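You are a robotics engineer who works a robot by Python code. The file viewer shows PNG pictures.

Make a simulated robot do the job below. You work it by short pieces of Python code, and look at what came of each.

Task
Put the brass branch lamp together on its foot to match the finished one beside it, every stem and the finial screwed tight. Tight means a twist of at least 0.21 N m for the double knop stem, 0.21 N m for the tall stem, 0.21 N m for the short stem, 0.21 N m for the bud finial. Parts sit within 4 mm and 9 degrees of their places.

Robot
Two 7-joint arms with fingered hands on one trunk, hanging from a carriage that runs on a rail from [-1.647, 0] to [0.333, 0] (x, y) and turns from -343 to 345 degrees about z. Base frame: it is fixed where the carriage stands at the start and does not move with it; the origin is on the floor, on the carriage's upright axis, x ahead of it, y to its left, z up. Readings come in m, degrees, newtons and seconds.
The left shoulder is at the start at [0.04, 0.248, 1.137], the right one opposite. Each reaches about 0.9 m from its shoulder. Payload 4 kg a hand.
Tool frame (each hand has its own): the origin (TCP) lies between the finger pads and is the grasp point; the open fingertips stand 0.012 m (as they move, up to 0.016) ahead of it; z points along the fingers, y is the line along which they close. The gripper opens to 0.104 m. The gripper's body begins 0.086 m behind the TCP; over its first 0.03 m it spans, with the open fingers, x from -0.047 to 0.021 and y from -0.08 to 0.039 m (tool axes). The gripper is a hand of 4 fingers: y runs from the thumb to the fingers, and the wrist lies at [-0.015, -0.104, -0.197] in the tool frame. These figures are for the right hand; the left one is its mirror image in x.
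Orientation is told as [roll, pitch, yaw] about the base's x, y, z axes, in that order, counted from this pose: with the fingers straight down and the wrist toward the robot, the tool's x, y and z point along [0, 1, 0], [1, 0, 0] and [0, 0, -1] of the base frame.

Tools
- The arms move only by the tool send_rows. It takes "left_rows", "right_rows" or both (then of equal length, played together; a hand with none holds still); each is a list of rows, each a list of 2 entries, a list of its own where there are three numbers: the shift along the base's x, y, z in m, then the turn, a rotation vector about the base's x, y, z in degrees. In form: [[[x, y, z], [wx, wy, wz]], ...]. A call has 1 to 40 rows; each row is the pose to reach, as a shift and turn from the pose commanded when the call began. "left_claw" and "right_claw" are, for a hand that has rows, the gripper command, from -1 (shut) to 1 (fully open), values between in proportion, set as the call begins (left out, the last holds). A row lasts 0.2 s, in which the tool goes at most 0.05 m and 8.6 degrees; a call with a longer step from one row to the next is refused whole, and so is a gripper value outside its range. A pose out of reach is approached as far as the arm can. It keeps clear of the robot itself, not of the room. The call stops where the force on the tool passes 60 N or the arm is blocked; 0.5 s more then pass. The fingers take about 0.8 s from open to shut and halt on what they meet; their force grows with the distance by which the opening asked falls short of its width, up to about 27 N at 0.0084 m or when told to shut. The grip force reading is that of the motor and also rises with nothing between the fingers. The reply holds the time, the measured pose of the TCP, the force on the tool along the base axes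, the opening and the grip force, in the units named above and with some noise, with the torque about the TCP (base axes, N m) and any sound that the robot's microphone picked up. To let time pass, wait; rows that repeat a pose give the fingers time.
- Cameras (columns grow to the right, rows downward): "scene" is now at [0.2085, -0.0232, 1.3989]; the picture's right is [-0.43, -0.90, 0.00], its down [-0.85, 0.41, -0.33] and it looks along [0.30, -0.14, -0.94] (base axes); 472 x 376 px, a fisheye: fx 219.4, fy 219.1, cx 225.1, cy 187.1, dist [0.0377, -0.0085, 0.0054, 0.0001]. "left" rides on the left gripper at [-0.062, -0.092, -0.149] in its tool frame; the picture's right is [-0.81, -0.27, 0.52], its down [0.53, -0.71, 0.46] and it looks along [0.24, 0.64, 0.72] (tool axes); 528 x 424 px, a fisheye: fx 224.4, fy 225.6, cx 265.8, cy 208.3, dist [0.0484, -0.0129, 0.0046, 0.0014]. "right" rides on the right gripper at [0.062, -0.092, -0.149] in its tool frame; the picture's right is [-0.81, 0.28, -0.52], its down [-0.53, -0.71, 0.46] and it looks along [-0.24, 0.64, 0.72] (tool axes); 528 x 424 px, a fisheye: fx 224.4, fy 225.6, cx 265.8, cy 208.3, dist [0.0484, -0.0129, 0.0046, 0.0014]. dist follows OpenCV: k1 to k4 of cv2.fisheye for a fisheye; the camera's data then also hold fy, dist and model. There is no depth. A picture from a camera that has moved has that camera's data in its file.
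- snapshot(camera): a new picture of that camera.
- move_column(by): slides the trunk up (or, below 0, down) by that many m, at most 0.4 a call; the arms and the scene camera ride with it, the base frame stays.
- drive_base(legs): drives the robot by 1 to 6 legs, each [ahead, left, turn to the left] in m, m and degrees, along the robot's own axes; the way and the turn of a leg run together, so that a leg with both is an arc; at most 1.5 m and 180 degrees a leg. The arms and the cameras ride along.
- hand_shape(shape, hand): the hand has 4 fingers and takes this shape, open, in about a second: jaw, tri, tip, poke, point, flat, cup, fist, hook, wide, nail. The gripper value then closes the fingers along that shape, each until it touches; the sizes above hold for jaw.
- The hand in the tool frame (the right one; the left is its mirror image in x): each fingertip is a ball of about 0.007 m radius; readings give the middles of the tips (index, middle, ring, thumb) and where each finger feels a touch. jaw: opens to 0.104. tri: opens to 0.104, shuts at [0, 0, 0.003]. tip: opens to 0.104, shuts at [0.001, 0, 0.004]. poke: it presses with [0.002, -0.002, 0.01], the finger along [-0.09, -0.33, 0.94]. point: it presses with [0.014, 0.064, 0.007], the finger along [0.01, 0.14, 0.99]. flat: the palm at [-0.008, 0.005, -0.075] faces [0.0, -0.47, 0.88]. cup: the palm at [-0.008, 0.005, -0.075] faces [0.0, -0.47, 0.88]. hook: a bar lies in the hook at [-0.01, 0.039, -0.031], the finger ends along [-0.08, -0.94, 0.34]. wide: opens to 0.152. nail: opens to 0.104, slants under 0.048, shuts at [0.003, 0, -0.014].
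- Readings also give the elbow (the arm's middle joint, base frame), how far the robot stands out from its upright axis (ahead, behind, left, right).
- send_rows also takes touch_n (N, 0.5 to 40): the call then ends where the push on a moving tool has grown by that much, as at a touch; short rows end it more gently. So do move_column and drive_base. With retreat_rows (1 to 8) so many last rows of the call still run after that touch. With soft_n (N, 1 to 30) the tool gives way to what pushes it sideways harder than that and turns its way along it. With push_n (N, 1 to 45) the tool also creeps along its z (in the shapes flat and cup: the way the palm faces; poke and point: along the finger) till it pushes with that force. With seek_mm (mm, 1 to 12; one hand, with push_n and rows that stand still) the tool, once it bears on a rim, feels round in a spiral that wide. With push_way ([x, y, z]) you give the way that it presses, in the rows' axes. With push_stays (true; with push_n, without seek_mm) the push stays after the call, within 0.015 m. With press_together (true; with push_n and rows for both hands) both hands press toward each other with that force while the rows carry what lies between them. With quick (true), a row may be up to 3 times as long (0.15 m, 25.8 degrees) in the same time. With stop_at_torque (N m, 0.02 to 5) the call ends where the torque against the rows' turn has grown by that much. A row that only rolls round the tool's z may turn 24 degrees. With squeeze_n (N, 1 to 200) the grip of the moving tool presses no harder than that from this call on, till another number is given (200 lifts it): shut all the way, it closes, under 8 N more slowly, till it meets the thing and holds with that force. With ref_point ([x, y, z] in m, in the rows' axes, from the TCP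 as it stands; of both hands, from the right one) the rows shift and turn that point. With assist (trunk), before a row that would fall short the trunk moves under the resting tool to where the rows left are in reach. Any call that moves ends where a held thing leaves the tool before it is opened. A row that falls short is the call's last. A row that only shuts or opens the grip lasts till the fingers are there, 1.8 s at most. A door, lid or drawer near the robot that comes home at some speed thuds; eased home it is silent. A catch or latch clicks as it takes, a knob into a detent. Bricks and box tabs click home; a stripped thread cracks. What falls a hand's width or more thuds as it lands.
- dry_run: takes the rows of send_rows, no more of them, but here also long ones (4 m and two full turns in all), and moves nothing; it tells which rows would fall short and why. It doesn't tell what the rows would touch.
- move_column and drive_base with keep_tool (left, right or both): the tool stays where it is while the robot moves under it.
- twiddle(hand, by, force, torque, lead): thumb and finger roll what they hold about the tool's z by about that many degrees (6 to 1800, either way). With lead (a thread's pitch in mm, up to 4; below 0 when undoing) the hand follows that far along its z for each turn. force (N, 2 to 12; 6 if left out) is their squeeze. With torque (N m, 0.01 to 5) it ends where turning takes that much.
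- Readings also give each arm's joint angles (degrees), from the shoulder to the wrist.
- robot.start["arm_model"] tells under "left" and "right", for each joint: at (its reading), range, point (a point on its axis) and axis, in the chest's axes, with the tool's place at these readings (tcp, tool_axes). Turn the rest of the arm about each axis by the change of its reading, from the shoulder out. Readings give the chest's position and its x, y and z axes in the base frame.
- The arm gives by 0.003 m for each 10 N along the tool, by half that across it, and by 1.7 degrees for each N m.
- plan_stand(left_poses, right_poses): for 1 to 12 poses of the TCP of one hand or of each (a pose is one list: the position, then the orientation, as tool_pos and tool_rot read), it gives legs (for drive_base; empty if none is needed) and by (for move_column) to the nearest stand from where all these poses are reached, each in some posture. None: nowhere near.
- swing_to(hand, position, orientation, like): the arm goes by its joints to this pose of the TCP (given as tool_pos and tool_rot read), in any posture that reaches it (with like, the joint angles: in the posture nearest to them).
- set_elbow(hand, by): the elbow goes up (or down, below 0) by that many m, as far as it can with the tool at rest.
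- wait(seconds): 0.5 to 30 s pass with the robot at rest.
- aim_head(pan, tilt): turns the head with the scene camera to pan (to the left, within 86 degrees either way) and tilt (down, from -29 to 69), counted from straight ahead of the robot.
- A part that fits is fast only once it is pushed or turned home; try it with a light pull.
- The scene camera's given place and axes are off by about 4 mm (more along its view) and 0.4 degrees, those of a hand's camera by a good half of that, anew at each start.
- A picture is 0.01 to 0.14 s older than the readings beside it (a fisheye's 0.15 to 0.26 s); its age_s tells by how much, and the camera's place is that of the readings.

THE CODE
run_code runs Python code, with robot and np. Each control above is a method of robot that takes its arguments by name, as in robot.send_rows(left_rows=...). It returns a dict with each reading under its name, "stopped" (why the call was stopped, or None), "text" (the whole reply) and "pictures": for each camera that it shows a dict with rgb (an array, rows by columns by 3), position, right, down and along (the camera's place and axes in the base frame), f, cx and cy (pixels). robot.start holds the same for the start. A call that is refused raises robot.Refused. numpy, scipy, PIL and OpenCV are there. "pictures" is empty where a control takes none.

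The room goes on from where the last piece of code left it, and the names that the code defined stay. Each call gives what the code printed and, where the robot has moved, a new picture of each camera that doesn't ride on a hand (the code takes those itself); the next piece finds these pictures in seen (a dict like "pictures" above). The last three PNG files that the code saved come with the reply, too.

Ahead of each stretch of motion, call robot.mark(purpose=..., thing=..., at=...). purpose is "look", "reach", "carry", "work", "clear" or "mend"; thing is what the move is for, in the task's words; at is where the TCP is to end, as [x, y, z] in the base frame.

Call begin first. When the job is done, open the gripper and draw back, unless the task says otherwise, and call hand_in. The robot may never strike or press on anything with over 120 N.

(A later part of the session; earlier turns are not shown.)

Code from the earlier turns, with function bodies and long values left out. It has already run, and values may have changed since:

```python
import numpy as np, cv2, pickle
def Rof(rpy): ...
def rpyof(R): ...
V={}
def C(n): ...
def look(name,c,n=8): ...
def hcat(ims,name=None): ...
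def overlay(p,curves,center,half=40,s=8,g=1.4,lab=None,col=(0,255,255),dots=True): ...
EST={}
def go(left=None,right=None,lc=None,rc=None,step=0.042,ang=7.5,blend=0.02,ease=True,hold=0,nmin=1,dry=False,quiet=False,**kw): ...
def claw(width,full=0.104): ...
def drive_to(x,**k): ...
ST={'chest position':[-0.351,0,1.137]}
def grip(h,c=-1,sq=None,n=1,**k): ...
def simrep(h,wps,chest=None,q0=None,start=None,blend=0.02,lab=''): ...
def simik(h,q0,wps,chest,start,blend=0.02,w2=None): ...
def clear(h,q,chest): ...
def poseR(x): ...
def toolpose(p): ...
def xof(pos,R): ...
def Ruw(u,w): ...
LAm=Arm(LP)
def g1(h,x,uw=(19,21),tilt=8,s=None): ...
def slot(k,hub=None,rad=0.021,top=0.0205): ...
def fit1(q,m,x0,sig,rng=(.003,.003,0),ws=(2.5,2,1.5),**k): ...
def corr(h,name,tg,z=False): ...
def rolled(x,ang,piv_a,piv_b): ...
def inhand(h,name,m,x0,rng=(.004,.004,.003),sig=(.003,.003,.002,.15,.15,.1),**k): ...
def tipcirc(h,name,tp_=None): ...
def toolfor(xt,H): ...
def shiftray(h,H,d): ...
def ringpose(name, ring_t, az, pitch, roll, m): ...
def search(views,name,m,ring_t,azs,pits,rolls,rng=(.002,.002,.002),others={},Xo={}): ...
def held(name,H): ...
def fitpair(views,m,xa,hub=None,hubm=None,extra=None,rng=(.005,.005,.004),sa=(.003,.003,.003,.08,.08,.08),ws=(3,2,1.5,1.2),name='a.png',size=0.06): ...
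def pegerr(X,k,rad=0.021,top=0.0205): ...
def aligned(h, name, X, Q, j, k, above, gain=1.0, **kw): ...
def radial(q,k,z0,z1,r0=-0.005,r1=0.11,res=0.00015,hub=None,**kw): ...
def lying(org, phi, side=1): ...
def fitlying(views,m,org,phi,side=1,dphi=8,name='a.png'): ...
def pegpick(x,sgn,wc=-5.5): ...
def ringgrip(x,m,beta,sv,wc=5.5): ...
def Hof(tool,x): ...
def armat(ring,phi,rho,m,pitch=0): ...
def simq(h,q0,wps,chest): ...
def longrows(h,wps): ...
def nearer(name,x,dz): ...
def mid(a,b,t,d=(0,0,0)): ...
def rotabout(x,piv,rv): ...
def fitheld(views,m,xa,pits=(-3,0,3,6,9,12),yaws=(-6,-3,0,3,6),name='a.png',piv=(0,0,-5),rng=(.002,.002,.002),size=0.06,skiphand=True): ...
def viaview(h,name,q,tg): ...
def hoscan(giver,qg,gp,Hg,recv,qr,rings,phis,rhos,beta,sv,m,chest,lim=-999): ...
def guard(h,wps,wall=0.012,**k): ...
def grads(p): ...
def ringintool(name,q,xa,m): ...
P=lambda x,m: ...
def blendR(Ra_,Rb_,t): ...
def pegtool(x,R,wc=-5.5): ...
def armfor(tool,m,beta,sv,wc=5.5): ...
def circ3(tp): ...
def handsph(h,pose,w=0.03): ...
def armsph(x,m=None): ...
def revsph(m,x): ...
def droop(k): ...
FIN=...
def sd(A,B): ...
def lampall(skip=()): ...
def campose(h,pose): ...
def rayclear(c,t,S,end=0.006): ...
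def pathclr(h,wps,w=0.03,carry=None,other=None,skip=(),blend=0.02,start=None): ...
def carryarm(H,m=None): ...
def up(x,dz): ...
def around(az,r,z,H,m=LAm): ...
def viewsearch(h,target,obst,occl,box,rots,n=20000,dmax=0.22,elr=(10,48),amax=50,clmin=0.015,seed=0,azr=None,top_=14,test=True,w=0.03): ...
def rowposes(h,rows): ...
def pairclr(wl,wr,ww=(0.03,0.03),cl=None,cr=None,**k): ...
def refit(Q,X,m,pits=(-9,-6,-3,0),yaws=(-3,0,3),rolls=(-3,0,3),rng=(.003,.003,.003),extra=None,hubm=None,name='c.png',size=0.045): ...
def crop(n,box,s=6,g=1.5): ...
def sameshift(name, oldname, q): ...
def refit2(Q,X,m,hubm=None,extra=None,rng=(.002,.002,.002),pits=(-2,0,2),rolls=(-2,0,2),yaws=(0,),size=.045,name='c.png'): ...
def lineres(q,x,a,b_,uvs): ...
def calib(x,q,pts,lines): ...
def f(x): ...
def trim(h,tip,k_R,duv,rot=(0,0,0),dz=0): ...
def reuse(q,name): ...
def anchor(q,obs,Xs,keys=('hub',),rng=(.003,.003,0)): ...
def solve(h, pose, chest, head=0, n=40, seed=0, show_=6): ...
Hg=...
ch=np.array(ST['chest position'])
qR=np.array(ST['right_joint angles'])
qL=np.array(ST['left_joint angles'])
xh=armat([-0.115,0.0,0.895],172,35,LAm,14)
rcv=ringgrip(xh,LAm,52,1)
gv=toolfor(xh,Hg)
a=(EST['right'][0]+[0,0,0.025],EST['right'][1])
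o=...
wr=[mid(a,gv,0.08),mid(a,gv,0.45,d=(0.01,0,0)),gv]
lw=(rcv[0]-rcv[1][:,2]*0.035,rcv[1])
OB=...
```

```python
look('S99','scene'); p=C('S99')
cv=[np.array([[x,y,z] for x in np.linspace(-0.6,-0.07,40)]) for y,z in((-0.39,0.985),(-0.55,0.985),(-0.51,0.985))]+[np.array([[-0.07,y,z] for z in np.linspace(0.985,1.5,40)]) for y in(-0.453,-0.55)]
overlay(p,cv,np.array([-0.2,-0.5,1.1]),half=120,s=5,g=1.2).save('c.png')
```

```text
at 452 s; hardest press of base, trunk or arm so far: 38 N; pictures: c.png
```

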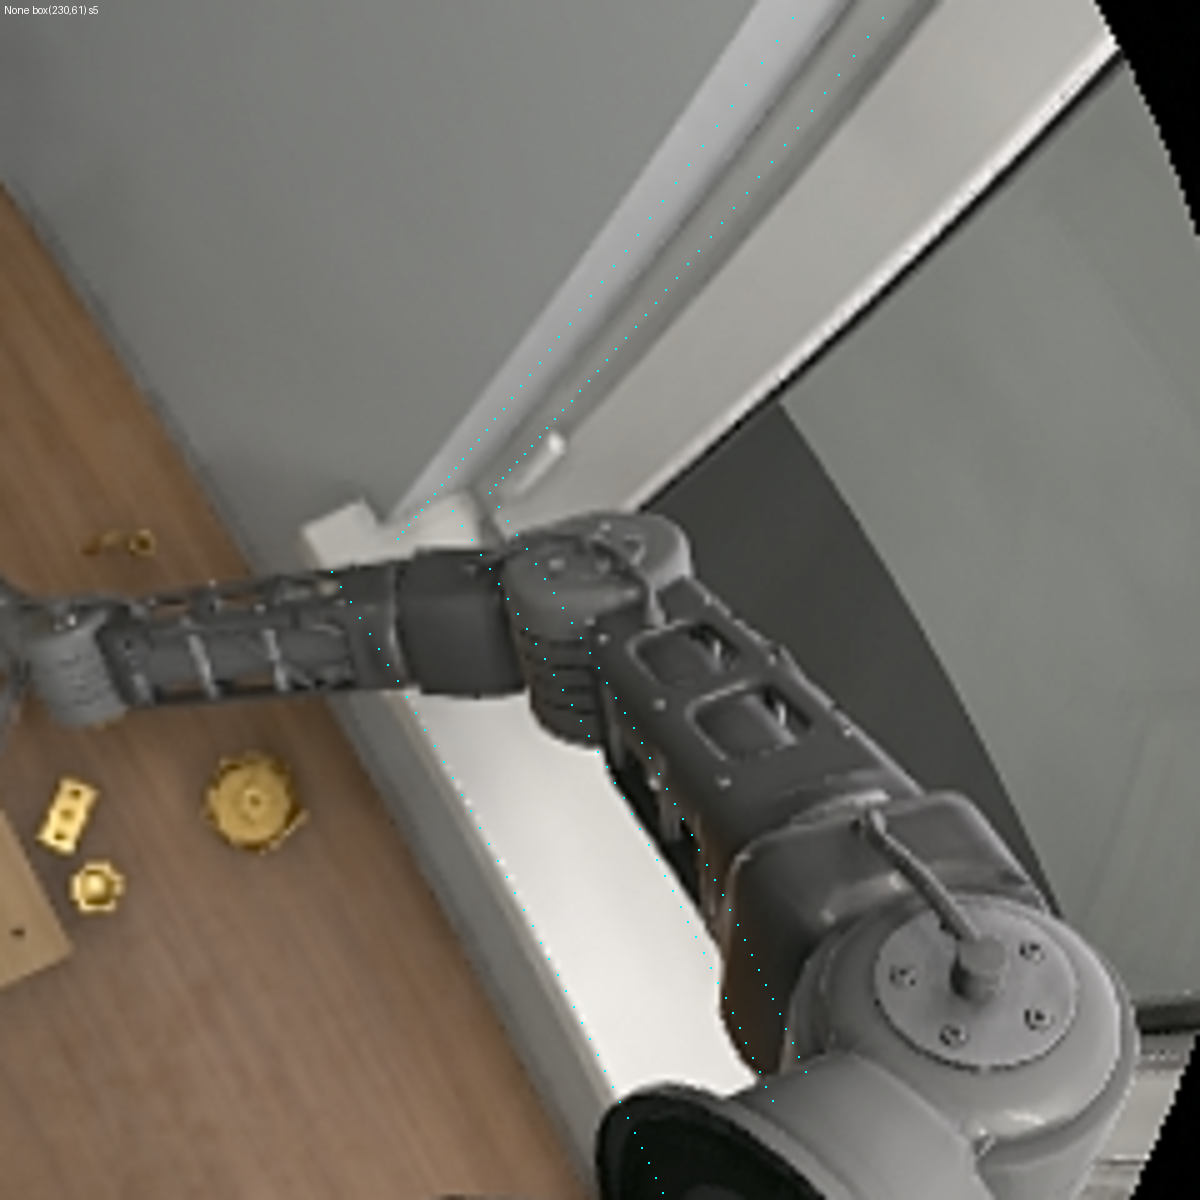

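```python
r=go(left=[lw],right=wr,hold=2); print(r['right_fingertips'],r['stands out'])
look('R100','right'); look('L100','left')
if not r['stopped']:
    xa,Q=fitheld([C('L100'),C('R100')],LAm,held('R100',Hg),pits=(-6,-3,0,3,6),yaws=(-6,-3,0,3,6),name='c.png',size=0.07,rng=(.003,.003,.003))
    Hg=Hof(toolpose(V['R100']),xa); print('peg in right',np.round((Hg[0]+Hg[1]@[0,0,-0.0055])*1e3,1)); print(np.round(Hg[1],2))
    H=ringintool('L100',Q[0],xa,LAm); print(np.round(H[1],2))
```

```text
t 457.6 stopped: None chest [-0.4379, -0.001, 1.4637]
  left [-0.1204, 0.0224, 0.9233] [33.9, -17.1, -145.6] F [0.1, 0.2, 0.4] T [-0.02, 0.01, 0.0] w 0.0363 g 0.1 tri q [18.6, 33.9, -58.4, 86.1, 104.1, -63.9, -136.5] elb [-0.2872, 0.4067, 1.1995]
  right [-0.0509, -0.0189, 0.9039] [-65.3, 1.3, 171.6] F [-0.5, -0.9, 0.1] T [0.02, -0.02, 0.0] w 0.0064 g 10.2 tri q [23.2, 16.8, -45.7, 55.2, -79.4, 85.7, -11.5] elb [-0.2544, -0.3266, 1.1793]
  > left_mean force: [-0.27, 0.17, -0.09]
  > right_mean force: [-0.38, 0.21, -0.55]
  > right_touch: [[0.0068, -0.0017, 0.0023], [-0.008, 0.0042, 0.0035], -, [-0.0002, -0.0076, 0.0034]]
  > left joints allow a turn about the tool's z of: [190.0, -240.0]
  > right joints allow a turn about the tool's z of: [360.0, -120.0]
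[[0.0079, 0.0034, 0.0031], [-0.0092, 0.0076, 0.0043], [-0.0246, -0.0048, -0.0661], [-0.0002, -0.0129, 0.0018]] [0.524, 0.094, 0.49, 0.403]
[(1076, 3, 3), (1064, 3, 0), (1008, 0, 0), (999, 6, 0)]
  a [-0.0455 -0.0154  0.9038] tilt [-41.3  -9.2 170.5] sd [0.7 0.9 0.7] [0.7 0.4 0.4]
  pts [(0, 'a', 133, 0.35), (1, 'a', 88, 0.27)]
peg in right [ 4.5 -5.9  3.5]
[[ 0.24 -0.25 -0.94]
 [ 0.97  0.09  0.22]
 [ 0.03 -0.96  0.26]]
ring in tool [ 2.7  2.8 43.4] [-0.082 -0.026 -0.996]
[[-0.76  0.65 -0.08]
 [ 0.65  0.76 -0.03]
 [ 0.05 -0.07 -1.  ]]
at 458 s; hardest press of base, trunk or arm so far: 38 N; pictures: scene, c.png
```

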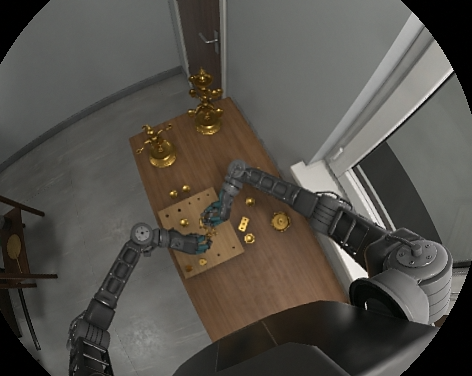

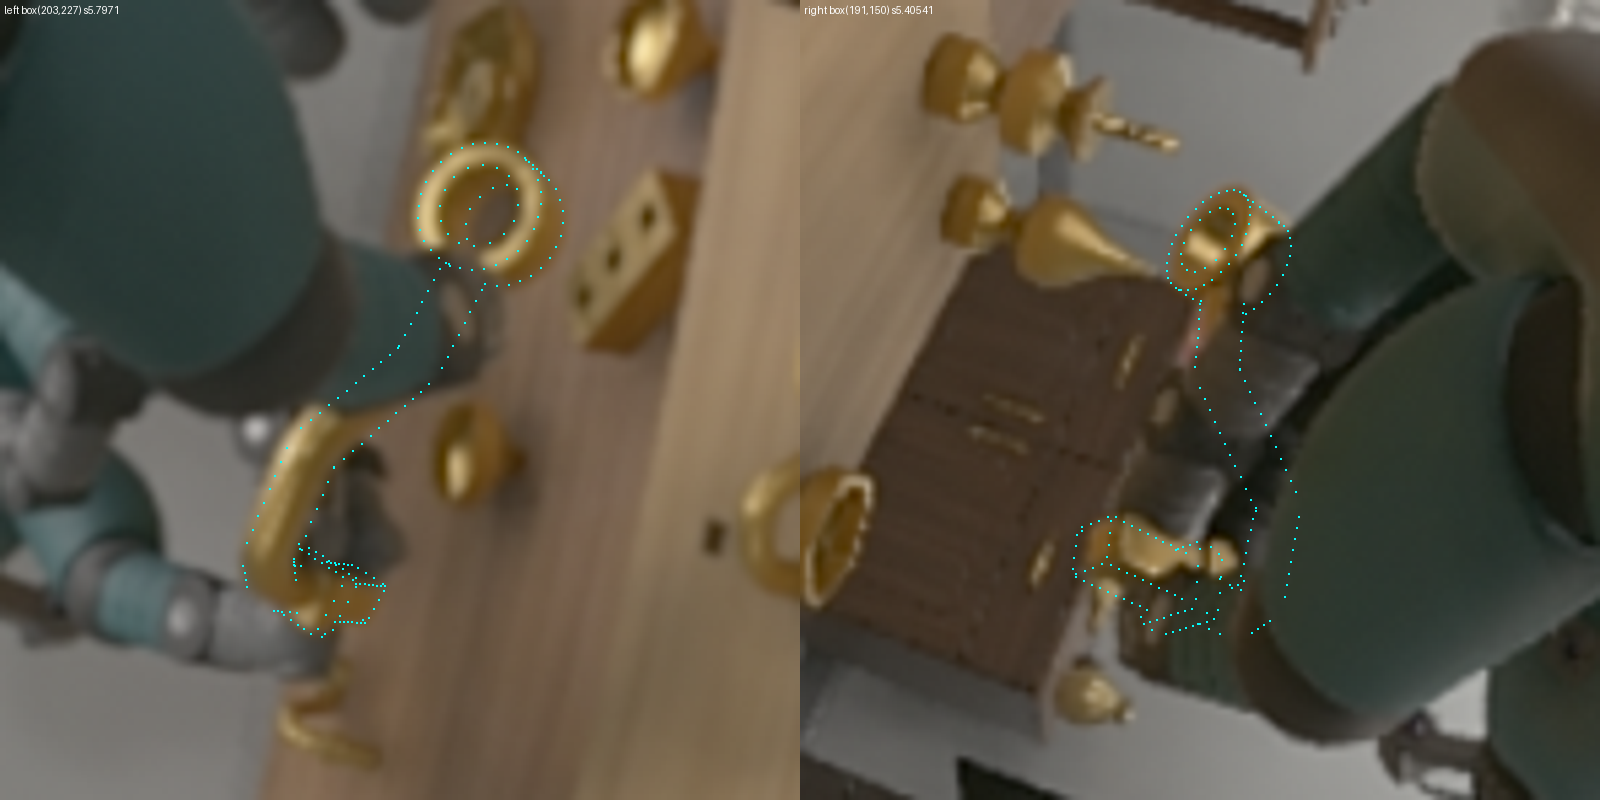

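```python
def toring(h,H,m,beta,sv,want=(0.5,0.5,3.0)):
    p,R=EST[h]; x=xof(p+R@H[0],R@H[1]); g=ringgrip(x,m,beta,sv); ring=x[:3]+poseR(x)@[m.par['uc']/1e3,0,.0065]
    return (ring-g[1]@np.array(want)/1e3,g[1])
tg=toring('left',H,LAm,52,1,(0.5,0.5,4.5)); print(tg[0],rpyof(tg[1]))
robot.mark(purpose="reach",thing="ring of the last long arm",at=[float(x) for x in tg[0]])
r=go(left=[(tg[0]-tg[1][:,2]*0.022,tg[1]),tg],step=0.015,hold=2)
look('R101','right'); look('L101','left')
xa,Q=fitheld([C('L101'),C('R101')],LAm,held('R101',Hg),pits=(-3,0,3),yaws=(-3,0,3),name='c.png',size=0.06,rng=(.003,.003,.003))
Hg=Hof(toolpose(V['R101']),xa); print('peg in right',np.round((Hg[0]+Hg[1]@[0,0,-0.0055])*1e3,1))
H=ringintool('L101',Q[0],xa,LAm); print(np.round(H[1],2))
ringc=xa[:3]+poseR(xa)@[0.0708,0,0.0065]
hcat([overlay(C('L101'),tipcirc('left','L101'),ringc,40,9,g=1.6),overlay(C('R101'),[np.array(c) for c in [toolpose(V['L101'])[0]+np.array(t)@toolpose(V['L101'])[1].T for t in ST['left_fingertips']]],ringc,40,9,g=1.6)],'b.png')
```

```text
[-0.1159 -0.0032  0.895 ] [  38.1878  -19.6452 -144.4898]
t 458.8 stopped: None chest [-0.4378, -0.0009, 1.4637]
  left [-0.1158, -0.0029, 0.8947] [38.0, -19.7, -144.6] F [0.5, 0.4, -0.3] T [-0.02, -0.01, 0.02] w 0.0363 g 0.0 tri q [16.6, 27.6, -56.8, 76.7, 107.1, -63.2, -145.2] elb [-0.2912, 0.3736, 1.1822]
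  > left_mean force: [0.35, -0.53, -0.22]
  > left joints allow a turn about the tool's z of: [210.0, -210.0]
[(1051, -3, -3), (1035, 0, 0), (975, -3, 0), (973, 3, 0)]
  a [-0.0463 -0.0178  0.905 ] tilt [-41.9  -6.6 167.8] sd [0.7 0.9 0.7] [0.7 0.4 0.4]
  pts [(0, 'a', 94, 0.25), (1, 'a', 87, 0.32)]
peg in right [ 4.5 -5.1  0.5]
ring in tool [ 0.2 -0.4  3.5] [ 0.014 -0.036 -0.999]
[[-0.8   0.59  0.01]
 [ 0.59  0.8  -0.04]
 [-0.03 -0.02 -1.  ]]
at 459 s; hardest press of base, trunk or arm so far: 38 N; pictures: scene, c.png, b.png
```

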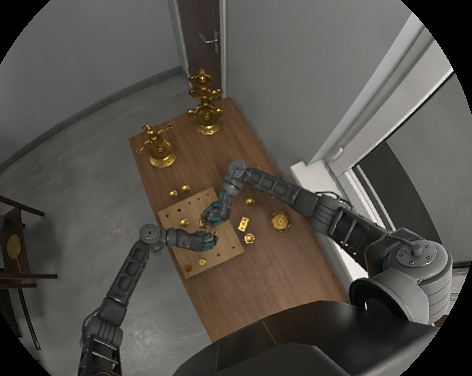

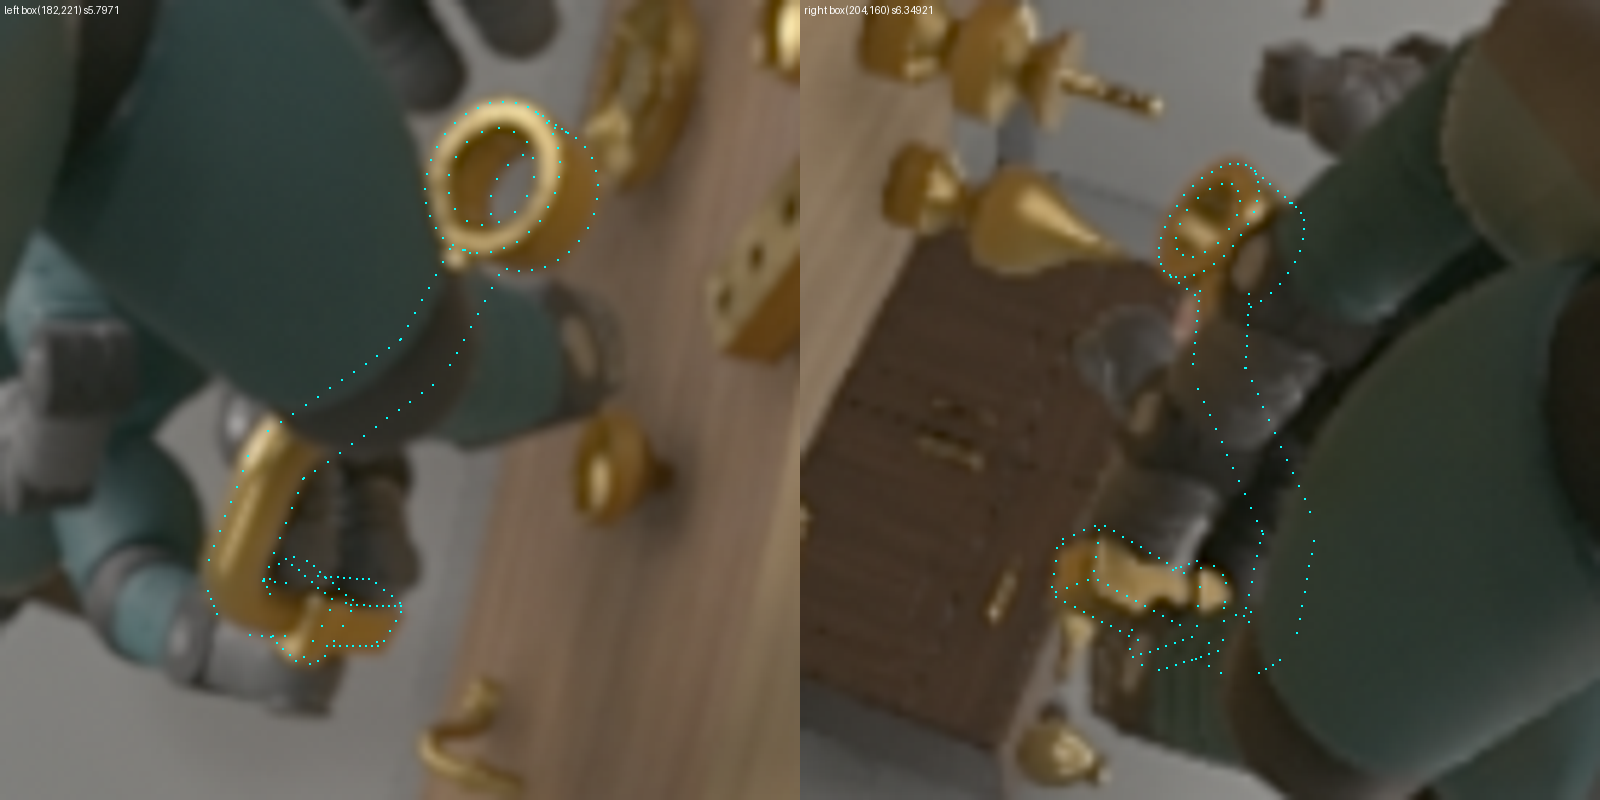

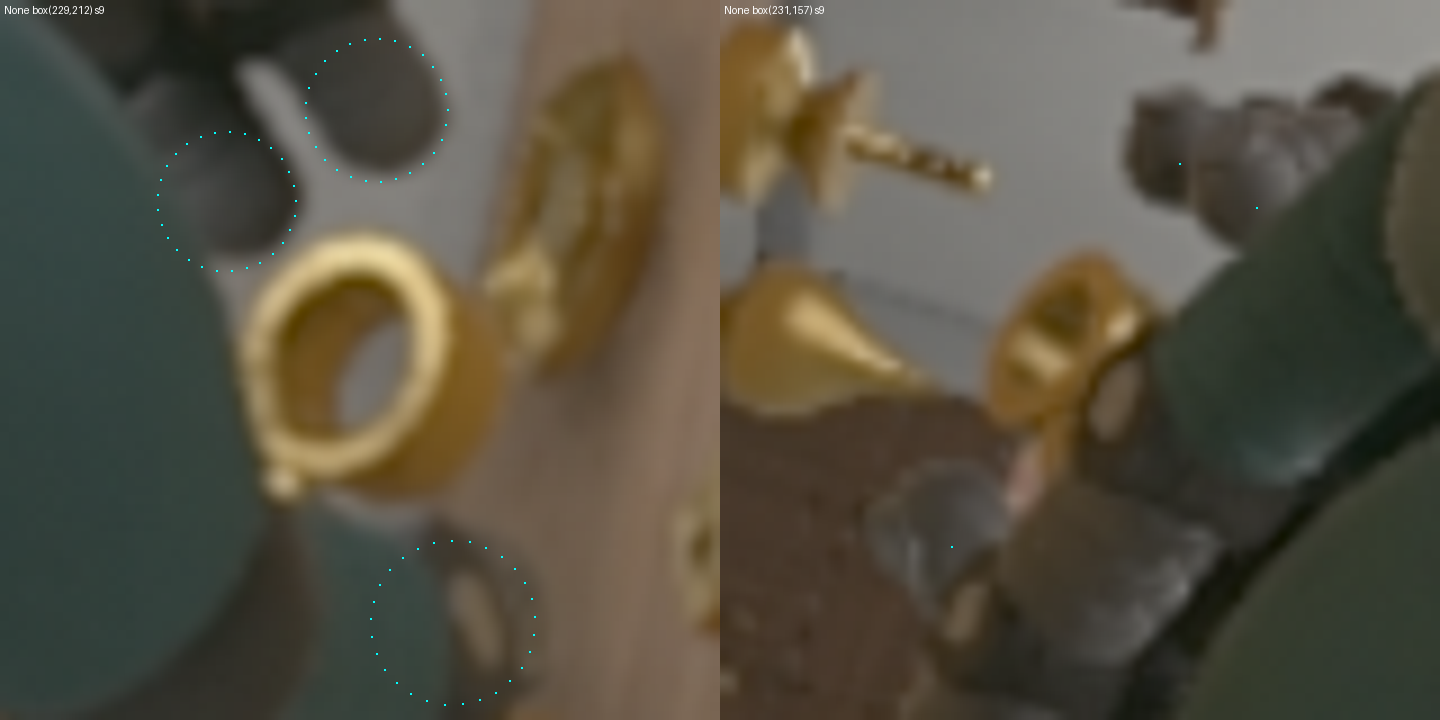

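```python
r=grip('left',-1,sq=10,n=3); print(circ3(r['left_fingertips']), r.get('right_touch'))
look('R102','right'); look('L102','left')
hcat([crop('L102',(215,205,305,295),9,1.6),crop('R102',(225,150,315,240),9,1.6)],'c.png')
```

```text
t 460.6 stopped: None chest [-0.4378, -0.0009, 1.4637]
  left [-0.1156, -0.0027, 0.8947] [38.0, -19.6, -144.6] F [0.3, -0.7, -0.7] T [-0.02, 0.02, 0.03] w 0.0153 g 7.3 tri q [16.6, 27.6, -56.8, 76.7, 107.1, -63.2, -145.2] elb [-0.2912, 0.3736, 1.1822]
  > left_mean force: [0.0, 0.29, -0.01]
  > left_touch: [[-0.0067, 0.0077, 0.0039], [0.0055, 0.0096, 0.0033], -, [-0.0012, -0.0112, 0.0026]]
  > left joints allow a turn about the tool's z of: [210.0, -210.0]
  tips [[-0.0087, 0.012, 0.0044], [0.0089, 0.0145, 0.0029], [0.0255, -0.0071, -0.0576], [-0.0002, -0.0172, 0.0032]]
(array([ 2.1, -0.7]), np.float64(16.7)) [[0.0075, -0.0015, 0.002], [-0.0075, 0.0043, 0.0031], None, [-0.0004, -0.0074, 0.003]]
at 461 s; hardest press of base, trunk or arm so far: 38 N; pictures: scene, c.png
```

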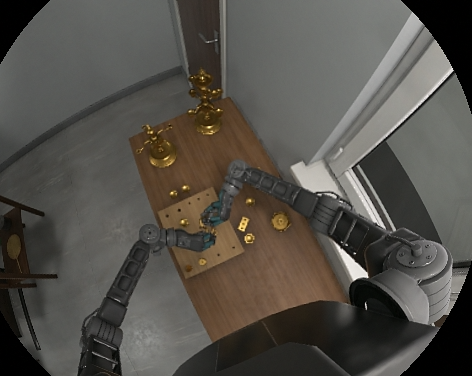

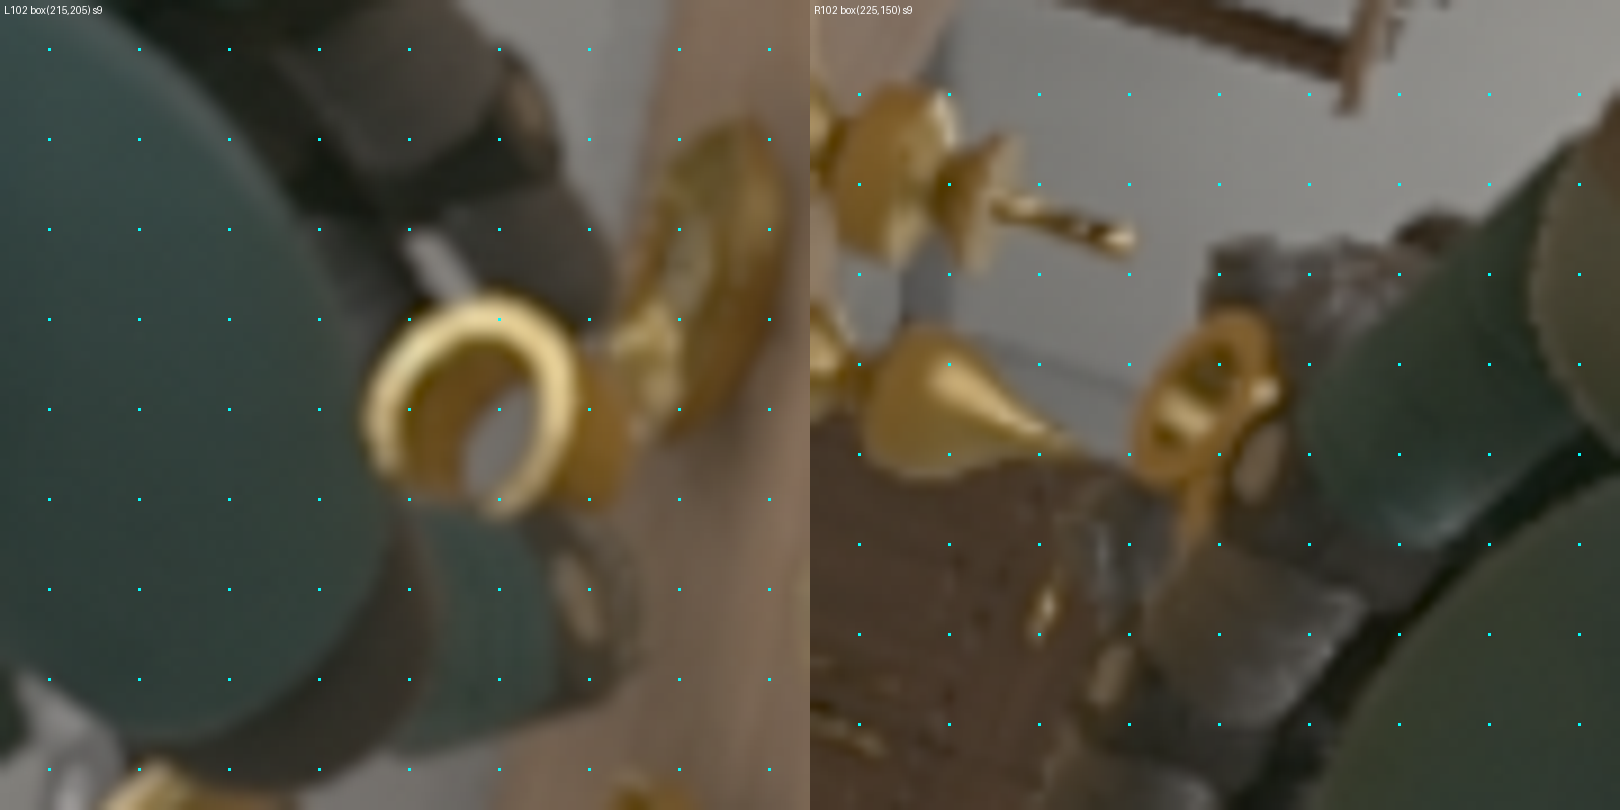

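```python
r=grip('left',-1,sq=11,n=2); print(circ3(r['left_fingertips']))
if r['left_finger_force']>8.5:
    r=grip('right',claw(0.023),n=1); print(r['left_finger_force'],circ3(r['left_fingertips']))
    look('R103','right'); look('L103','left')
    xa,Q=fitheld([C('L103'),C('R103')],LAm,xa,pits=(-6,-3,0,3),yaws=(-3,0,3),piv=(70.8,0,6),name='c.png')
    H=ringintool('L103',Q[0],xa,LAm); print(np.round(H[1],2))
```

```text
t 461.1 stopped: None chest [-0.4378, -0.0009, 1.4637]
  left [-0.1157, -0.0028, 0.8947] [38.0, -19.7, -144.6] F [1.4, -0.4, 0.0] T [0.02, -0.04, 0.03] w 0.0157 g 7.3 tri q [16.6, 27.6, -56.8, 76.7, 107.1, -63.2, -145.2] elb [-0.2912, 0.3736, 1.1822]
  > left_mean force: [1.3, -0.2, -0.21]
  > left_touch: [[-0.0072, 0.0065, 0.0035], [0.0053, 0.0089, 0.002], -, [-0.0016, -0.0118, 0.0029]]
  > left joints allow a turn about the tool's z of: [210.0, -210.0]
  tips [[-0.0087, 0.012, 0.0044], [0.0087, 0.0126, 0.003], [0.0244, -0.0057, -0.0626], [-0.0002, -0.0172, 0.0032]]
(array([ 0.5, -1.2]), np.float64(16.0))
at 461 s; hardest press of base, trunk or arm so far: 38 N; pictures: scene
```

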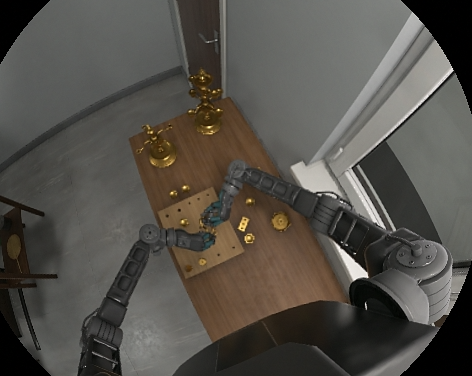

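```python
r=grip('left',-1,sq=13.5,n=3); print(circ3(r['left_fingertips']))
if r['left_finger_force']>8.5:
    r=grip('right',claw(0.023),n=1); print(r['left_finger_force'],circ3(r['left_fingertips']))
    look('R103','right'); look('L103','left')
    xa,Q=fitheld([C('L103'),C('R103')],LAm,xa,pits=(-6,-3,0,3),yaws=(-3,0,3),piv=(70.8,0,6),name='c.png')
    H=ringintool('L103',Q[0],xa,LAm); print(np.round(H[1],2))
```

```text
t 461.8 stopped: None chest [-0.4378, -0.0009, 1.4637]
  left [-0.1158, -0.0029, 0.8947] [38.0, -19.7, -144.6] F [0.5, -0.6, -0.1] T [0.03, 0.01, -0.02] w 0.0139 g 9.4 tri q [16.6, 27.6, -56.8, 76.7, 107.0, -63.2, -145.1] elb [-0.2912, 0.3736, 1.1822]
  > left_mean force: [0.92, 0.18, 0.17]
  > left_touch: [[-0.0069, 0.0069, 0.0043], [0.0048, 0.0091, 0.0033], -, [-0.0004, -0.0115, 0.0033]]
  > left joints allow a turn about the tool's z of: [210.0, -210.0]
  tips [[-0.0082, 0.0117, 0.0042], [0.0077, 0.0126, 0.0036], [0.0253, -0.0045, -0.0661], [-0.0002, -0.0172, 0.0032]]
(array([ 0.5, -1.4]), np.float64(15.8))
t 463.1 stopped: None chest [-0.4378, -0.0009, 1.4637]
  right [-0.0506, -0.0189, 0.904] [-65.3, 1.3, 171.5] F [0.2, -0.6, 0.0] T [0.02, 0.01, 0.01] w 0.0234 g 0.1 tri q [23.2, 16.8, -45.7, 55.2, -79.3, 85.7, -11.5] elb [-0.2544, -0.3266, 1.1793]
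  > right_mean force: [-0.22, 0.14, -0.34]
  > right joints allow a turn about the tool's z of: [360.0, -120.0]
  tips [[0.0088, 0.0181, 0.0042], [-0.0084, 0.019, 0.0036], [-0.0253, -0.0062, -0.0558], [0.0001, -0.0194, 0.0027]]
9.3 (array([ 0.5, -1.4]), np.float64(15.8))
[(1137, 0, 3), (1075, 3, 3), (1009, -3, 3), (977, 0, 0)]
  a [-0.0465 -0.0142  0.9022] tilt [-40.8  -7.8 171.7] sd [0.7 0.9 0.7] [0.8 0.4 0.4]
  pts [(0, 'a', 79, 0.26), (1, 'a', 125, 0.34)]
ring in tool [-0.7  0.3  4. ] [ 0.016 -0.01  -1.   ]
[[-0.77  0.64  0.02]
 [ 0.64  0.77 -0.01]
 [-0.02  0.   -1.  ]]
at 463 s; hardest press of base, trunk or arm so far: 38 N; pictures: scene, c.png
```

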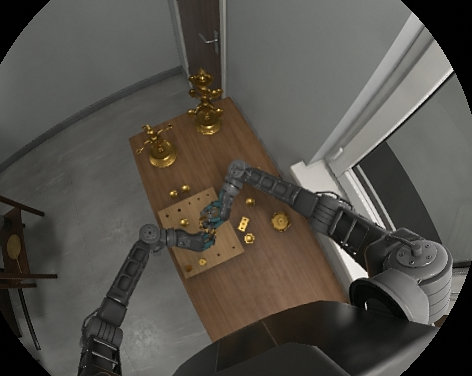

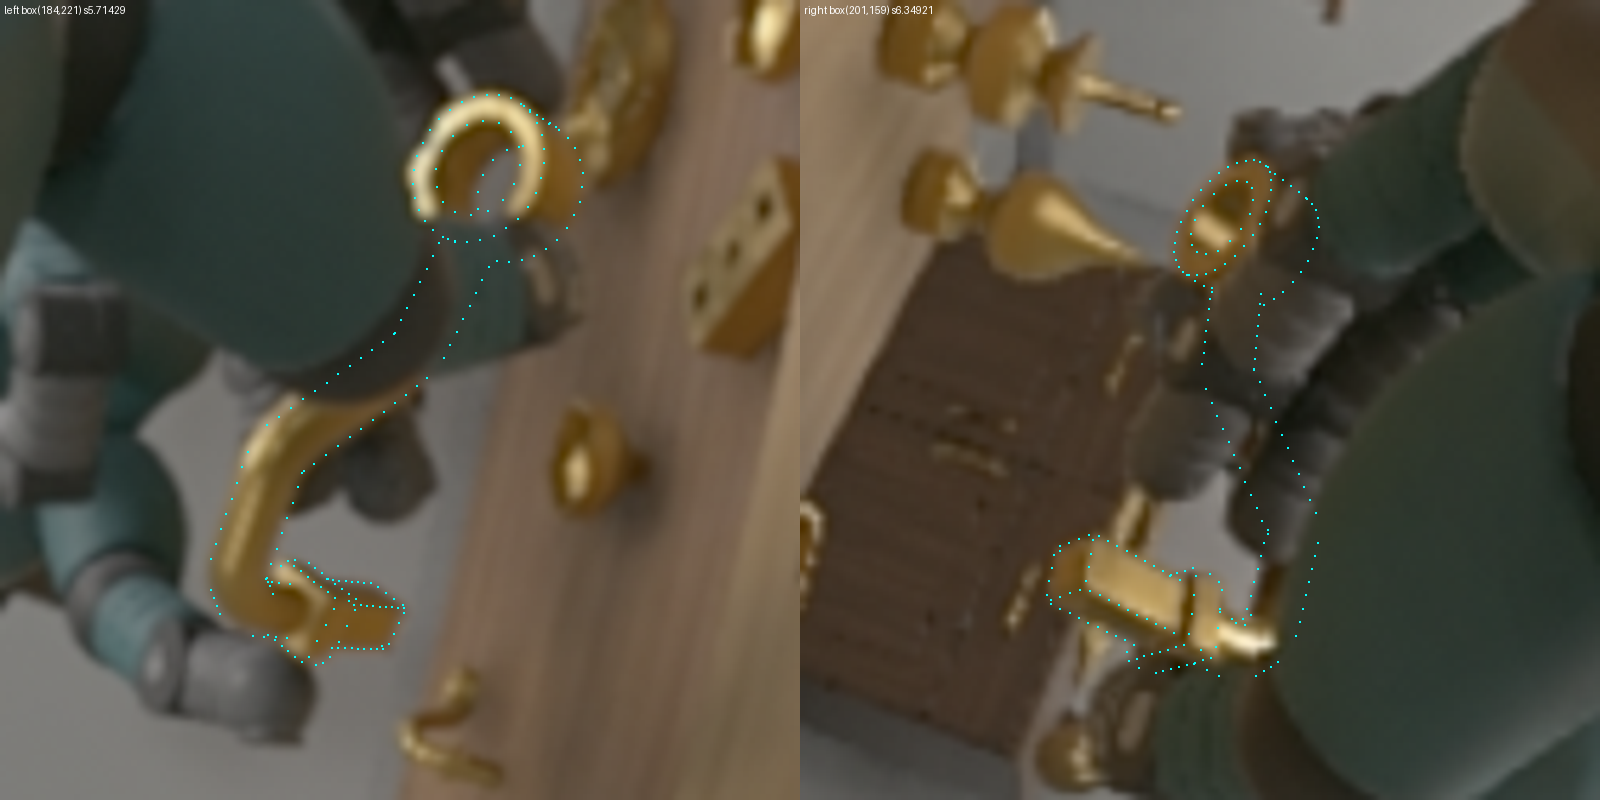

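```python
HL=H; pre=toolfor(up(slot(2),0.018+0.014),HL); print(pre[0],rpyof(pre[1]))
SL=np.vstack([handsph('left',pre,0.014),carryarm(HL)(pre)[5:]]); hole=slot(2)[:3]+[0,0,0.005]
res=viewsearch('right',hole,np.vstack([lampall(),FIN,SL]),np.vstack([lampall(('hub',)),SL]),[[0.2,0.42],[-0.17,-0.02],[0.82,1.0]],[[-25,30],[-45,15],[-25,40]],n=30000,top_=0,azr=(35,110),elr=(15,45),dmax=0.2,clmin=0.02)
ch2=np.array([-0.207,0,1.4637]); qn=np.array([34.4,-8.6,-75.6,41.9,-30.9,-89.9,113.4])
for i,t in enumerate(res[:30]):
    q,m_,a_,e=simq('right',qn,[t[6]],ch2); print(i,np.round(t[:6],3),np.round(t[6][0],3),np.round(rpyof(t[6][1])),'m%d j6 %d'%(m_,a_),np.round(q),np.round(e[-1],2),np.round(clear('right',q,ch2),3))
```

```text
[0.286  0.0117 0.9472] [   0.8996    0.585  -112.0722]
[783  36  14   0]
0 [ 0.172 47.041 23.545 40.583  0.023  0.005] [ 0.34  -0.102  0.83 ] [ 20.  -7. -13.] m14 j6 33 [ 30.  24. -76.  66. -18. -33. 113.] [-0.   -0.35  1.2 ] [0.018 0.106 0.091]
1 [ 0.178 33.961 21.691 40.828  0.021  0.007] [ 0.329 -0.068  0.82 ] [ 8. -1. 27.] m14 j6 12 [  50.   20. -105.   57.   30.  -13.   61.] [ 0.07 -0.33  1.26] [0.042 0.122 0.048]
2 [ 0.184 40.132 20.107 37.478  0.024  0.004] [ 0.398 -0.09   0.944] [-16. -43.  28.] m14 j6 50 [ 44.  27. -99.  71. -60. -50. 122.] [ 0.04 -0.37  1.24] [0.003 0.124 0.102]
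3 [ 0.185 39.825 24.945 40.026  0.02   0.003] [ 0.308 -0.088  0.823] [10.  5. 15.] m14 j6 26 [ 42.  25. -89.  64.  30. -26.  58.] [ 0.04 -0.36  1.24] [0.015 0.133 0.062]
4 [ 0.186 30.257 34.267 52.603  0.024  0.013] [ 0.292 -0.053  0.835] [27. 15. 33.] m14 j6 28 [ 42.  17. -78.  47.  92. -36. -10.] [ 0.05 -0.31  1.23] [0.059 0.135 0.   ]
5 [ 0.189 46.571 20.264 37.535  0.024  0.004] [ 0.32  -0.124  0.832] [-17.  14.  35.] m14 j6 43 [ 44.  22. -89.  65.  25. -44.  29.] [ 0.05 -0.34  1.24] [0.034 0.154 0.068]
6 [ 0.192 37.055 16.268 35.233  0.024  0.006] [ 0.337 -0.099  0.837] [-18.   2.  39.] m14 j6 33 [ 47.  23. -96.  66.  10. -34.  47.] [ 0.06 -0.34  1.25] [0.029 0.143 0.082]
7 [ 0.195 49.925 22.891 36.963  0.045  0.002] [ 0.297 -0.119  0.828] [ 14.  -1. -12.] m14 j6 40 [ 28.  29. -75.  75.  -5. -41.  98.] [-0.02 -0.38  1.2 ] [-0.006  0.124  0.114]
8 [ 0.195 32.045 17.202 38.465  0.023  0.008] [ 0.343 -0.069  0.842] [ 29. -17.  -2.] m14 j6 20 [ 30.  24. -79.  60. -63. -20. 152.] [-0.01 -0.35  1.2 ] [0.021 0.078 0.084]
9 [ 0.197 42.298 43.584 46.573  0.03   0.004] [ 0.299 -0.098  0.867] [ 19.  14. -21.] m14 j6 49 [ 26.  28. -63.  80.  17. -50.  87.] [-0.02 -0.38  1.2 ] [-0.002  0.178  0.085]
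10 [ 0.197 41.615 35.259 48.856  0.025  0.007] [ 0.303 -0.1    0.847] [20. 12. -4.] m14 j6 35 [ 33.  29. -73.  72.  30. -35.  70.] [ 0.   -0.38  1.22] [-0.008  0.155  0.061]
11 [ 0.198 41.109 26.183 43.263  0.027  0.005] [ 0.405 -0.084  0.96 ] [ -9. -43.  29.] m14 j6 42 [ 46.  30. -98.  73. -65. -42. 129.] [ 0.04 -0.39  1.26] [-0.013  0.143  0.08 ]
12 [ 0.199 24.929 23.202 38.998  0.022  0.003] [ 0.322 -0.057  0.842] [ 6. -5. 37.] m14 j6 9 [  53.   23. -108.   63.   17.  -10.   67.] [ 0.08 -0.35  1.27] [0.026 0.137 0.054]
13 [ 0.2   27.908 22.41  38.071  0.023  0.004] [ 0.287 -0.033  0.825] [23. -0. 30.] m14 j6 0 [  56.   18. -120.   57.   30.    4.   79.] [ 0.09 -0.32  1.27] [0.049 0.11  0.053]
at 463 s; hardest press of base, trunk or arm so far: 38 N; pictures: none, as the robot has not moved
```

```python
ch=np.array(ST['chest position']); sh=np.array([-0.207-ch[0],0,0]); qR=np.array(ST['right_joint angles'])
b1=(EST['right'][0]-EST['right'][1][:,2]*0.03,EST['right'][1])
res=viewsearch('right',hole,np.vstack([lampall(),FIN,SL]),np.vstack([lampall(('hub',)),SL]),[[0.22,0.38],[-0.13,-0.02],[0.82,0.92]],[[-10,40],[-30,20],[-25,40]],n=40000,top_=0,azr=(35,110),elr=(15,45),dmax=0.225,clmin=0.025,amax=50)
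n=0
for i,t in enumerate(res[:70]):
    v=(t[6][0]-sh,t[6][1]); wr=[b1,mid(b1,v,0.5,d=(0,-0.03,0)),v]
    q,m_,a_,e=simq('right',qR,wr,ch); cl=clear('right',q,ch2)
    if m_>10 and cl[0]>0.02 and cl[2]>0.03: print(i,np.round(t[:6],3),np.round(t[6][0],3),np.round(rpyof(t[6][1])),'m%d'%(m_),np.round(q),np.round(e[-1],2),round(e[:,1].min(),3),np.round(cl,3))
```

```text
[5618  822  373    0]
0 [ 0.169 39.111 20.681 37.735  0.028  0.004] [ 0.345 -0.069  0.826] [ 31.  -9. -14.] m27 [ 10.   7. -33.  59. -24. -13.  81.] [-0.31 -0.27  1.15] -0.346 [0.1   0.079 0.09 ]
3 [ 0.174 39.326 18.262 37.236  0.035  0.006] [ 0.344 -0.069  0.825] [ 34. -10. -17.] m24 [  7.   3. -23.  57. -27.  -7.  77.] [-0.33 -0.25  1.15] -0.346 [0.124 0.068 0.096]
16 [ 0.186 49.486 19.851 40.683  0.029  0.008] [ 0.327 -0.119  0.826] [13. -7. -6.] m28 [ 16.  20. -51.  68. -13. -31.  75.] [-0.29 -0.34  1.17] -0.356 [0.035 0.111 0.092]
26 [ 0.19  40.534 17.05  35.465  0.047  0.005] [ 0.324 -0.084  0.823] [ 27. -10. -11.] m28 [  7.  10. -34.  64. -24. -15.  78.] [-0.33 -0.29  1.15] -0.347 [0.086 0.082 0.105]
33 [ 0.192 34.22  20.601 39.05   0.038  0.006] [ 0.323 -0.061  0.829] [ 36.  -5. -10.] m27 [ 17.  19. -54.  62. -23. -11. 104.] [-0.29 -0.33  1.17] -0.346 [0.044 0.08  0.091]
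37 [ 0.194 34.602 16.463 37.433  0.036  0.008] [ 0.324 -0.066  0.822] [ 28. -10.  -1.] m28 [ 20.  20. -58.  60. -28. -11. 101.] [-0.28 -0.33  1.17] -0.347 [0.04  0.078 0.086]
55 [ 0.197 32.408 19.722 41.119  0.027  0.009] [ 0.324 -0.077  0.828] [ 2. -1. 37.] m10 [  18.   11.  -38.   61. -145.   34.  161.] [-0.27 -0.3   1.17] -0.364 [0.079 0.132 0.051]
at 463 s; hardest press of base, trunk or arm so far: 38 N; pictures: none, as the robot has not moved
```

```python
vr=(np.array([0.337,-0.085,0.828]),Rof([24,-8,-12]))
c,a_=campose('right',vr); S=handsph('right',vr); d=hole-c
print(c,np.linalg.norm(d),np.degrees(np.arctan2(d[1],d[0])),np.degrees(np.arccos(d@a_/np.linalg.norm(d))),rayclear(c,hole,np.vstack([lampall(('hub',)),SL])),sd(S,lampall()),sd(S,FIN),sd(S,SL))
v0=(vr[0]-sh+[-0.03,-0.005,0.025],vr[1]); l0=(pre[0]-sh+[-0.03,0,0.02],pre[1])
wr=[mid(b1,v0,0.5,d=(0,-0.03,0.01)),v0]; wl=[mid(EST['left'],l0,0.35,d=(-0.02,0.025,0.015)),l0]
guard('right',[b1]+wr); simrep('left',wl)
pathclr('right',[b1]+wr,0.023,None,OB); pathclr('left',wl,0.014,carryarm(HL),OB)
E0=dict(EST); EST['right']=b1
pairclr(wl,wr,(0.014,0.023),carryarm(HL))
EST.update(E0)
print(sd(handsph('right',v0),handsph('left',l0)))
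```

```text
[ 0.2251 -0.0653  0.975 ] 0.17396535483236925 37.640570893354365 42.03493964345643 0.00326621967695558 0.04488760406326235 0.031451051811643704 0.028942970396300012
right clr [0.026 0.047 0.244] q [  6.  17. -39.  77. -18. -27.  78.] elb [-0.343 -0.327  1.152] margin j6 28 min|j6| 0
 left clr wall/table/lamp [0.473 0.105 0.354] end elbow [-0.176  0.338  1.242] q [ 43.  21. -66.  74.  83. -67. -75.] margin j7 27
right hand-lamp/fin/zmin[/load-lamp/zmin][/other] [0.231 0.251 0.841 0.074] at [1. 1. 1. 0.]
left hand-lamp/fin/zmin[/load-lamp/zmin][/other] [0.278 0.361 0.881 0.243 0.879 0.071] at [0.99 0.99 0.   0.99 0.   0.  ]
26 rows; hand-hand [24 27 31 35 40 47 55 63 72 78 83 87 89 89 89 90 91 93 94 94 94 85 69 53 37 32]
0.02749155982245572
at 463 s; hardest press of base, trunk or arm so far: 38 N; pictures: none, as the robot has not moved
```

```python
robot.mark(purpose="carry",thing="last long arm to the rear hole of the square hub",at=[float(x) for x in pre[0]])
r=go(right=[b1],step=0.02,ease=False,quiet=True); print(r['stopped'],r['left_finger_force'],circ3(r['left_fingertips']))
d=go(left=wl,right=wr,dry=True)
if 'every row is in reach' in d['text'] and not r['stopped']:
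    r=go(left=wl,right=wr,hold=0); print(circ3(r['left_fingertips']),r['stands out'])
    print(np.round(clear('right',np.array(r['right_joint angles']),ch2),3))
```

```text
None 9.2 (array([ 0.5, -1.4]), np.float64(15.8))
26 rows: every row is in reach
left fingertips at the last pose, as now bent (base frame): [[0.013, 0.004, 0.963], [0.028, -0.003, 0.964], [0.049, 0.007, 1.033], [0.032, 0.028, 0.964]]
right fingertips at the last pose, as now bent (base frame): [[0.095, -0.084, 0.857], [0.094, -0.099, 0.85], [0.054, -0.132, 0.894], [0.057, -0.084, 0.849]]
t 469.8 stopped: None chest [-0.4378, -0.001, 1.4638]
  left [0.0251, 0.0126, 0.9667] [1.3, 0.9, -112.1] F [0.2, 0.0, -0.8] T [-0.01, 0.03, 0.01] w 0.0137 g 13.6 tri q [43.1, 22.0, -67.1, 74.9, 83.0, -66.5, -74.8] elb [-0.177, 0.3406, 1.2423]
  right [0.0755, -0.0899, 0.8521] [23.9, -7.8, -11.6] F [-0.1, -0.7, -0.4] T [-0.01, 0.05, 0.02] w 0.0234 g 0.0 tri q [7.8, 18.8, -43.0, 76.8, -17.7, -28.2, 80.8] elb [-0.3365, -0.3329, 1.1539]
  > left_touch: [[-0.008, 0.0081, 0.0045], [0.005, 0.0082, 0.0017], -, [-0.0019, -0.0107, 0.0027]]
  > left joints allow a turn about the tool's z of: [120.0, -160.0]
  > right joints allow a turn about the tool's z of: [70.0, -140.0]
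(array([-0.2, -0.4]), np.float64(15.7)) [0.57, 0.094, 0.425, 0.415]
[0.044 0.123 0.127]
at 470 s; hardest press of base, trunk or arm so far: 38 N; pictures: scene
```

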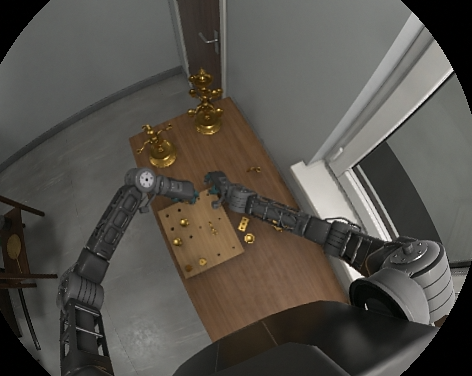

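```python
print([np.round(clear('right',np.array(ST['right_joint angles']),np.array([x,0,1.4637])),3) for x in(-0.38,-0.32,-0.26)])
r=drive_to(-0.207)
guard('right',[vr]); pathclr('right',[vr],0.023); pathclr('left',[pre],0.014,carryarm(HL))
r=go(left=[pre],right=[vr],lc=-1,squeeze_n=11.5,step=0.015,hold=2); print(circ3(r['left_fingertips']))
look('R104','right'); look('L104','left')
X,Q=fitpair([C('L104'),C('R104')],LAm,held('L104',HL),name='c.png'); pegerr(X,2)
```

```text
[array([0.092, 0.123, 0.287]), array([0.092, 0.123, 0.23 ]), array([0.067, 0.123, 0.174])]
t 471.8 stopped: None chest [-0.2076, 0.0, 1.4629]
  left [0.2547, 0.012, 0.9676] [1.3, 0.9, -112.1] F [-0.5, -0.3, -1.3] T [0.01, 0.03, -0.01] w 0.0136 g 13.8 tri q [43.0, 22.0, -67.1, 74.9, 83.0, -66.5, -74.9] elb [0.054, 0.3429, 1.2431]
  right [0.3074, -0.0892, 0.8536] [23.8, -7.8, -11.5] F [0.4, 0.5, 0.4] T [0.0, 0.04, 0.0] w 0.0234 g 0.1 tri q [7.8, 18.8, -43.0, 76.9, -17.7, -28.2, 80.7] elb [-0.1039, -0.3337, 1.1536]
  > left_touch: [[-0.0067, 0.0081, 0.0048], [0.0062, 0.0083, 0.0018], -, [-0.0006, -0.0108, 0.0035]]
right clr [0.044 0.096 0.094] q [ 12.  13. -42.  64. -21. -22.  82.] elb [-0.076 -0.304  1.155] margin j2 36 min|j6| 22
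right hand-lamp/fin/zmin[/load-lamp/zmin][/other] [0.046 0.031 0.816] at [0.93 0.93 0.93]
left hand-lamp/fin/zmin[/load-lamp/zmin][/other] [0.035 0.146 0.936 0.005 0.917] at [0.93 0.93 0.93 0.93 0.93]
t 473.9 stopped: None chest [-0.2072, -0.0001, 1.4629]
  left [0.288, 0.0109, 0.9481] [1.0, 0.7, -112.0] F [-0.5, 0.5, -0.2] T [-0.02, 0.06, 0.02] w 0.0137 g 11.5 tri q [44.8, 16.2, -66.0, 62.0, 84.9, -67.2, -82.5] elb [0.072, 0.3121, 1.2463]
  right [0.3373, -0.0838, 0.8289] [23.9, -7.8, -12.0] F [-0.2, -0.1, 0.1] T [0.02, -0.01, -0.01] w 0.0234 g 0.1 tri q [12.6, 13.1, -41.7, 64.0, -20.0, -22.6, 81.3] elb [-0.0766, -0.3045, 1.1568]
  > left_mean force: [-0.14, -0.14, -0.89]
  > left_touch: [[-0.0074, 0.0071, 0.0032], [0.0066, 0.0081, 0.0014], -, [-0.0005, -0.0121, 0.0038]]
  > right_mean force: [0.04, -0.02, -0.12]
  > left joints allow a turn about the tool's z of: [50.0, -160.0]
  > right joints allow a turn about the tool's z of: [60.0, -90.0]
(array([ 0.1, -0.4]), np.float64(15.6))
  a [0.356  0.0331 0.9351] tilt [  -2.7   -3.3 -161.5] sd [0.9 1.  0.9] [0.7 0.6 0.4]
  hub [0.3719 0.0389 0.8843] tilt [ 0.   0.1 17.5] sd [1.  0.9 0.9] [0.2 0.2 0.2]
  ts [0.3728 0.0396 0.9047] tilt [0. 0. 0.] sd [1. 1. 1.] [0. 0. 0.]
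  pts [(0, 'a', 141, 0.4), (0, 'hub', 219, 0.32), (1, 'a', 11, 0.39), (1, 'hub', 120, 0.21)]
tip off (u,v,w) mm [-4.8  1.8 12.3] rot [3.6 2.3 1. ]
at 474 s; hardest press of base, trunk or arm so far: 38 N; pictures: scene, c.png
```

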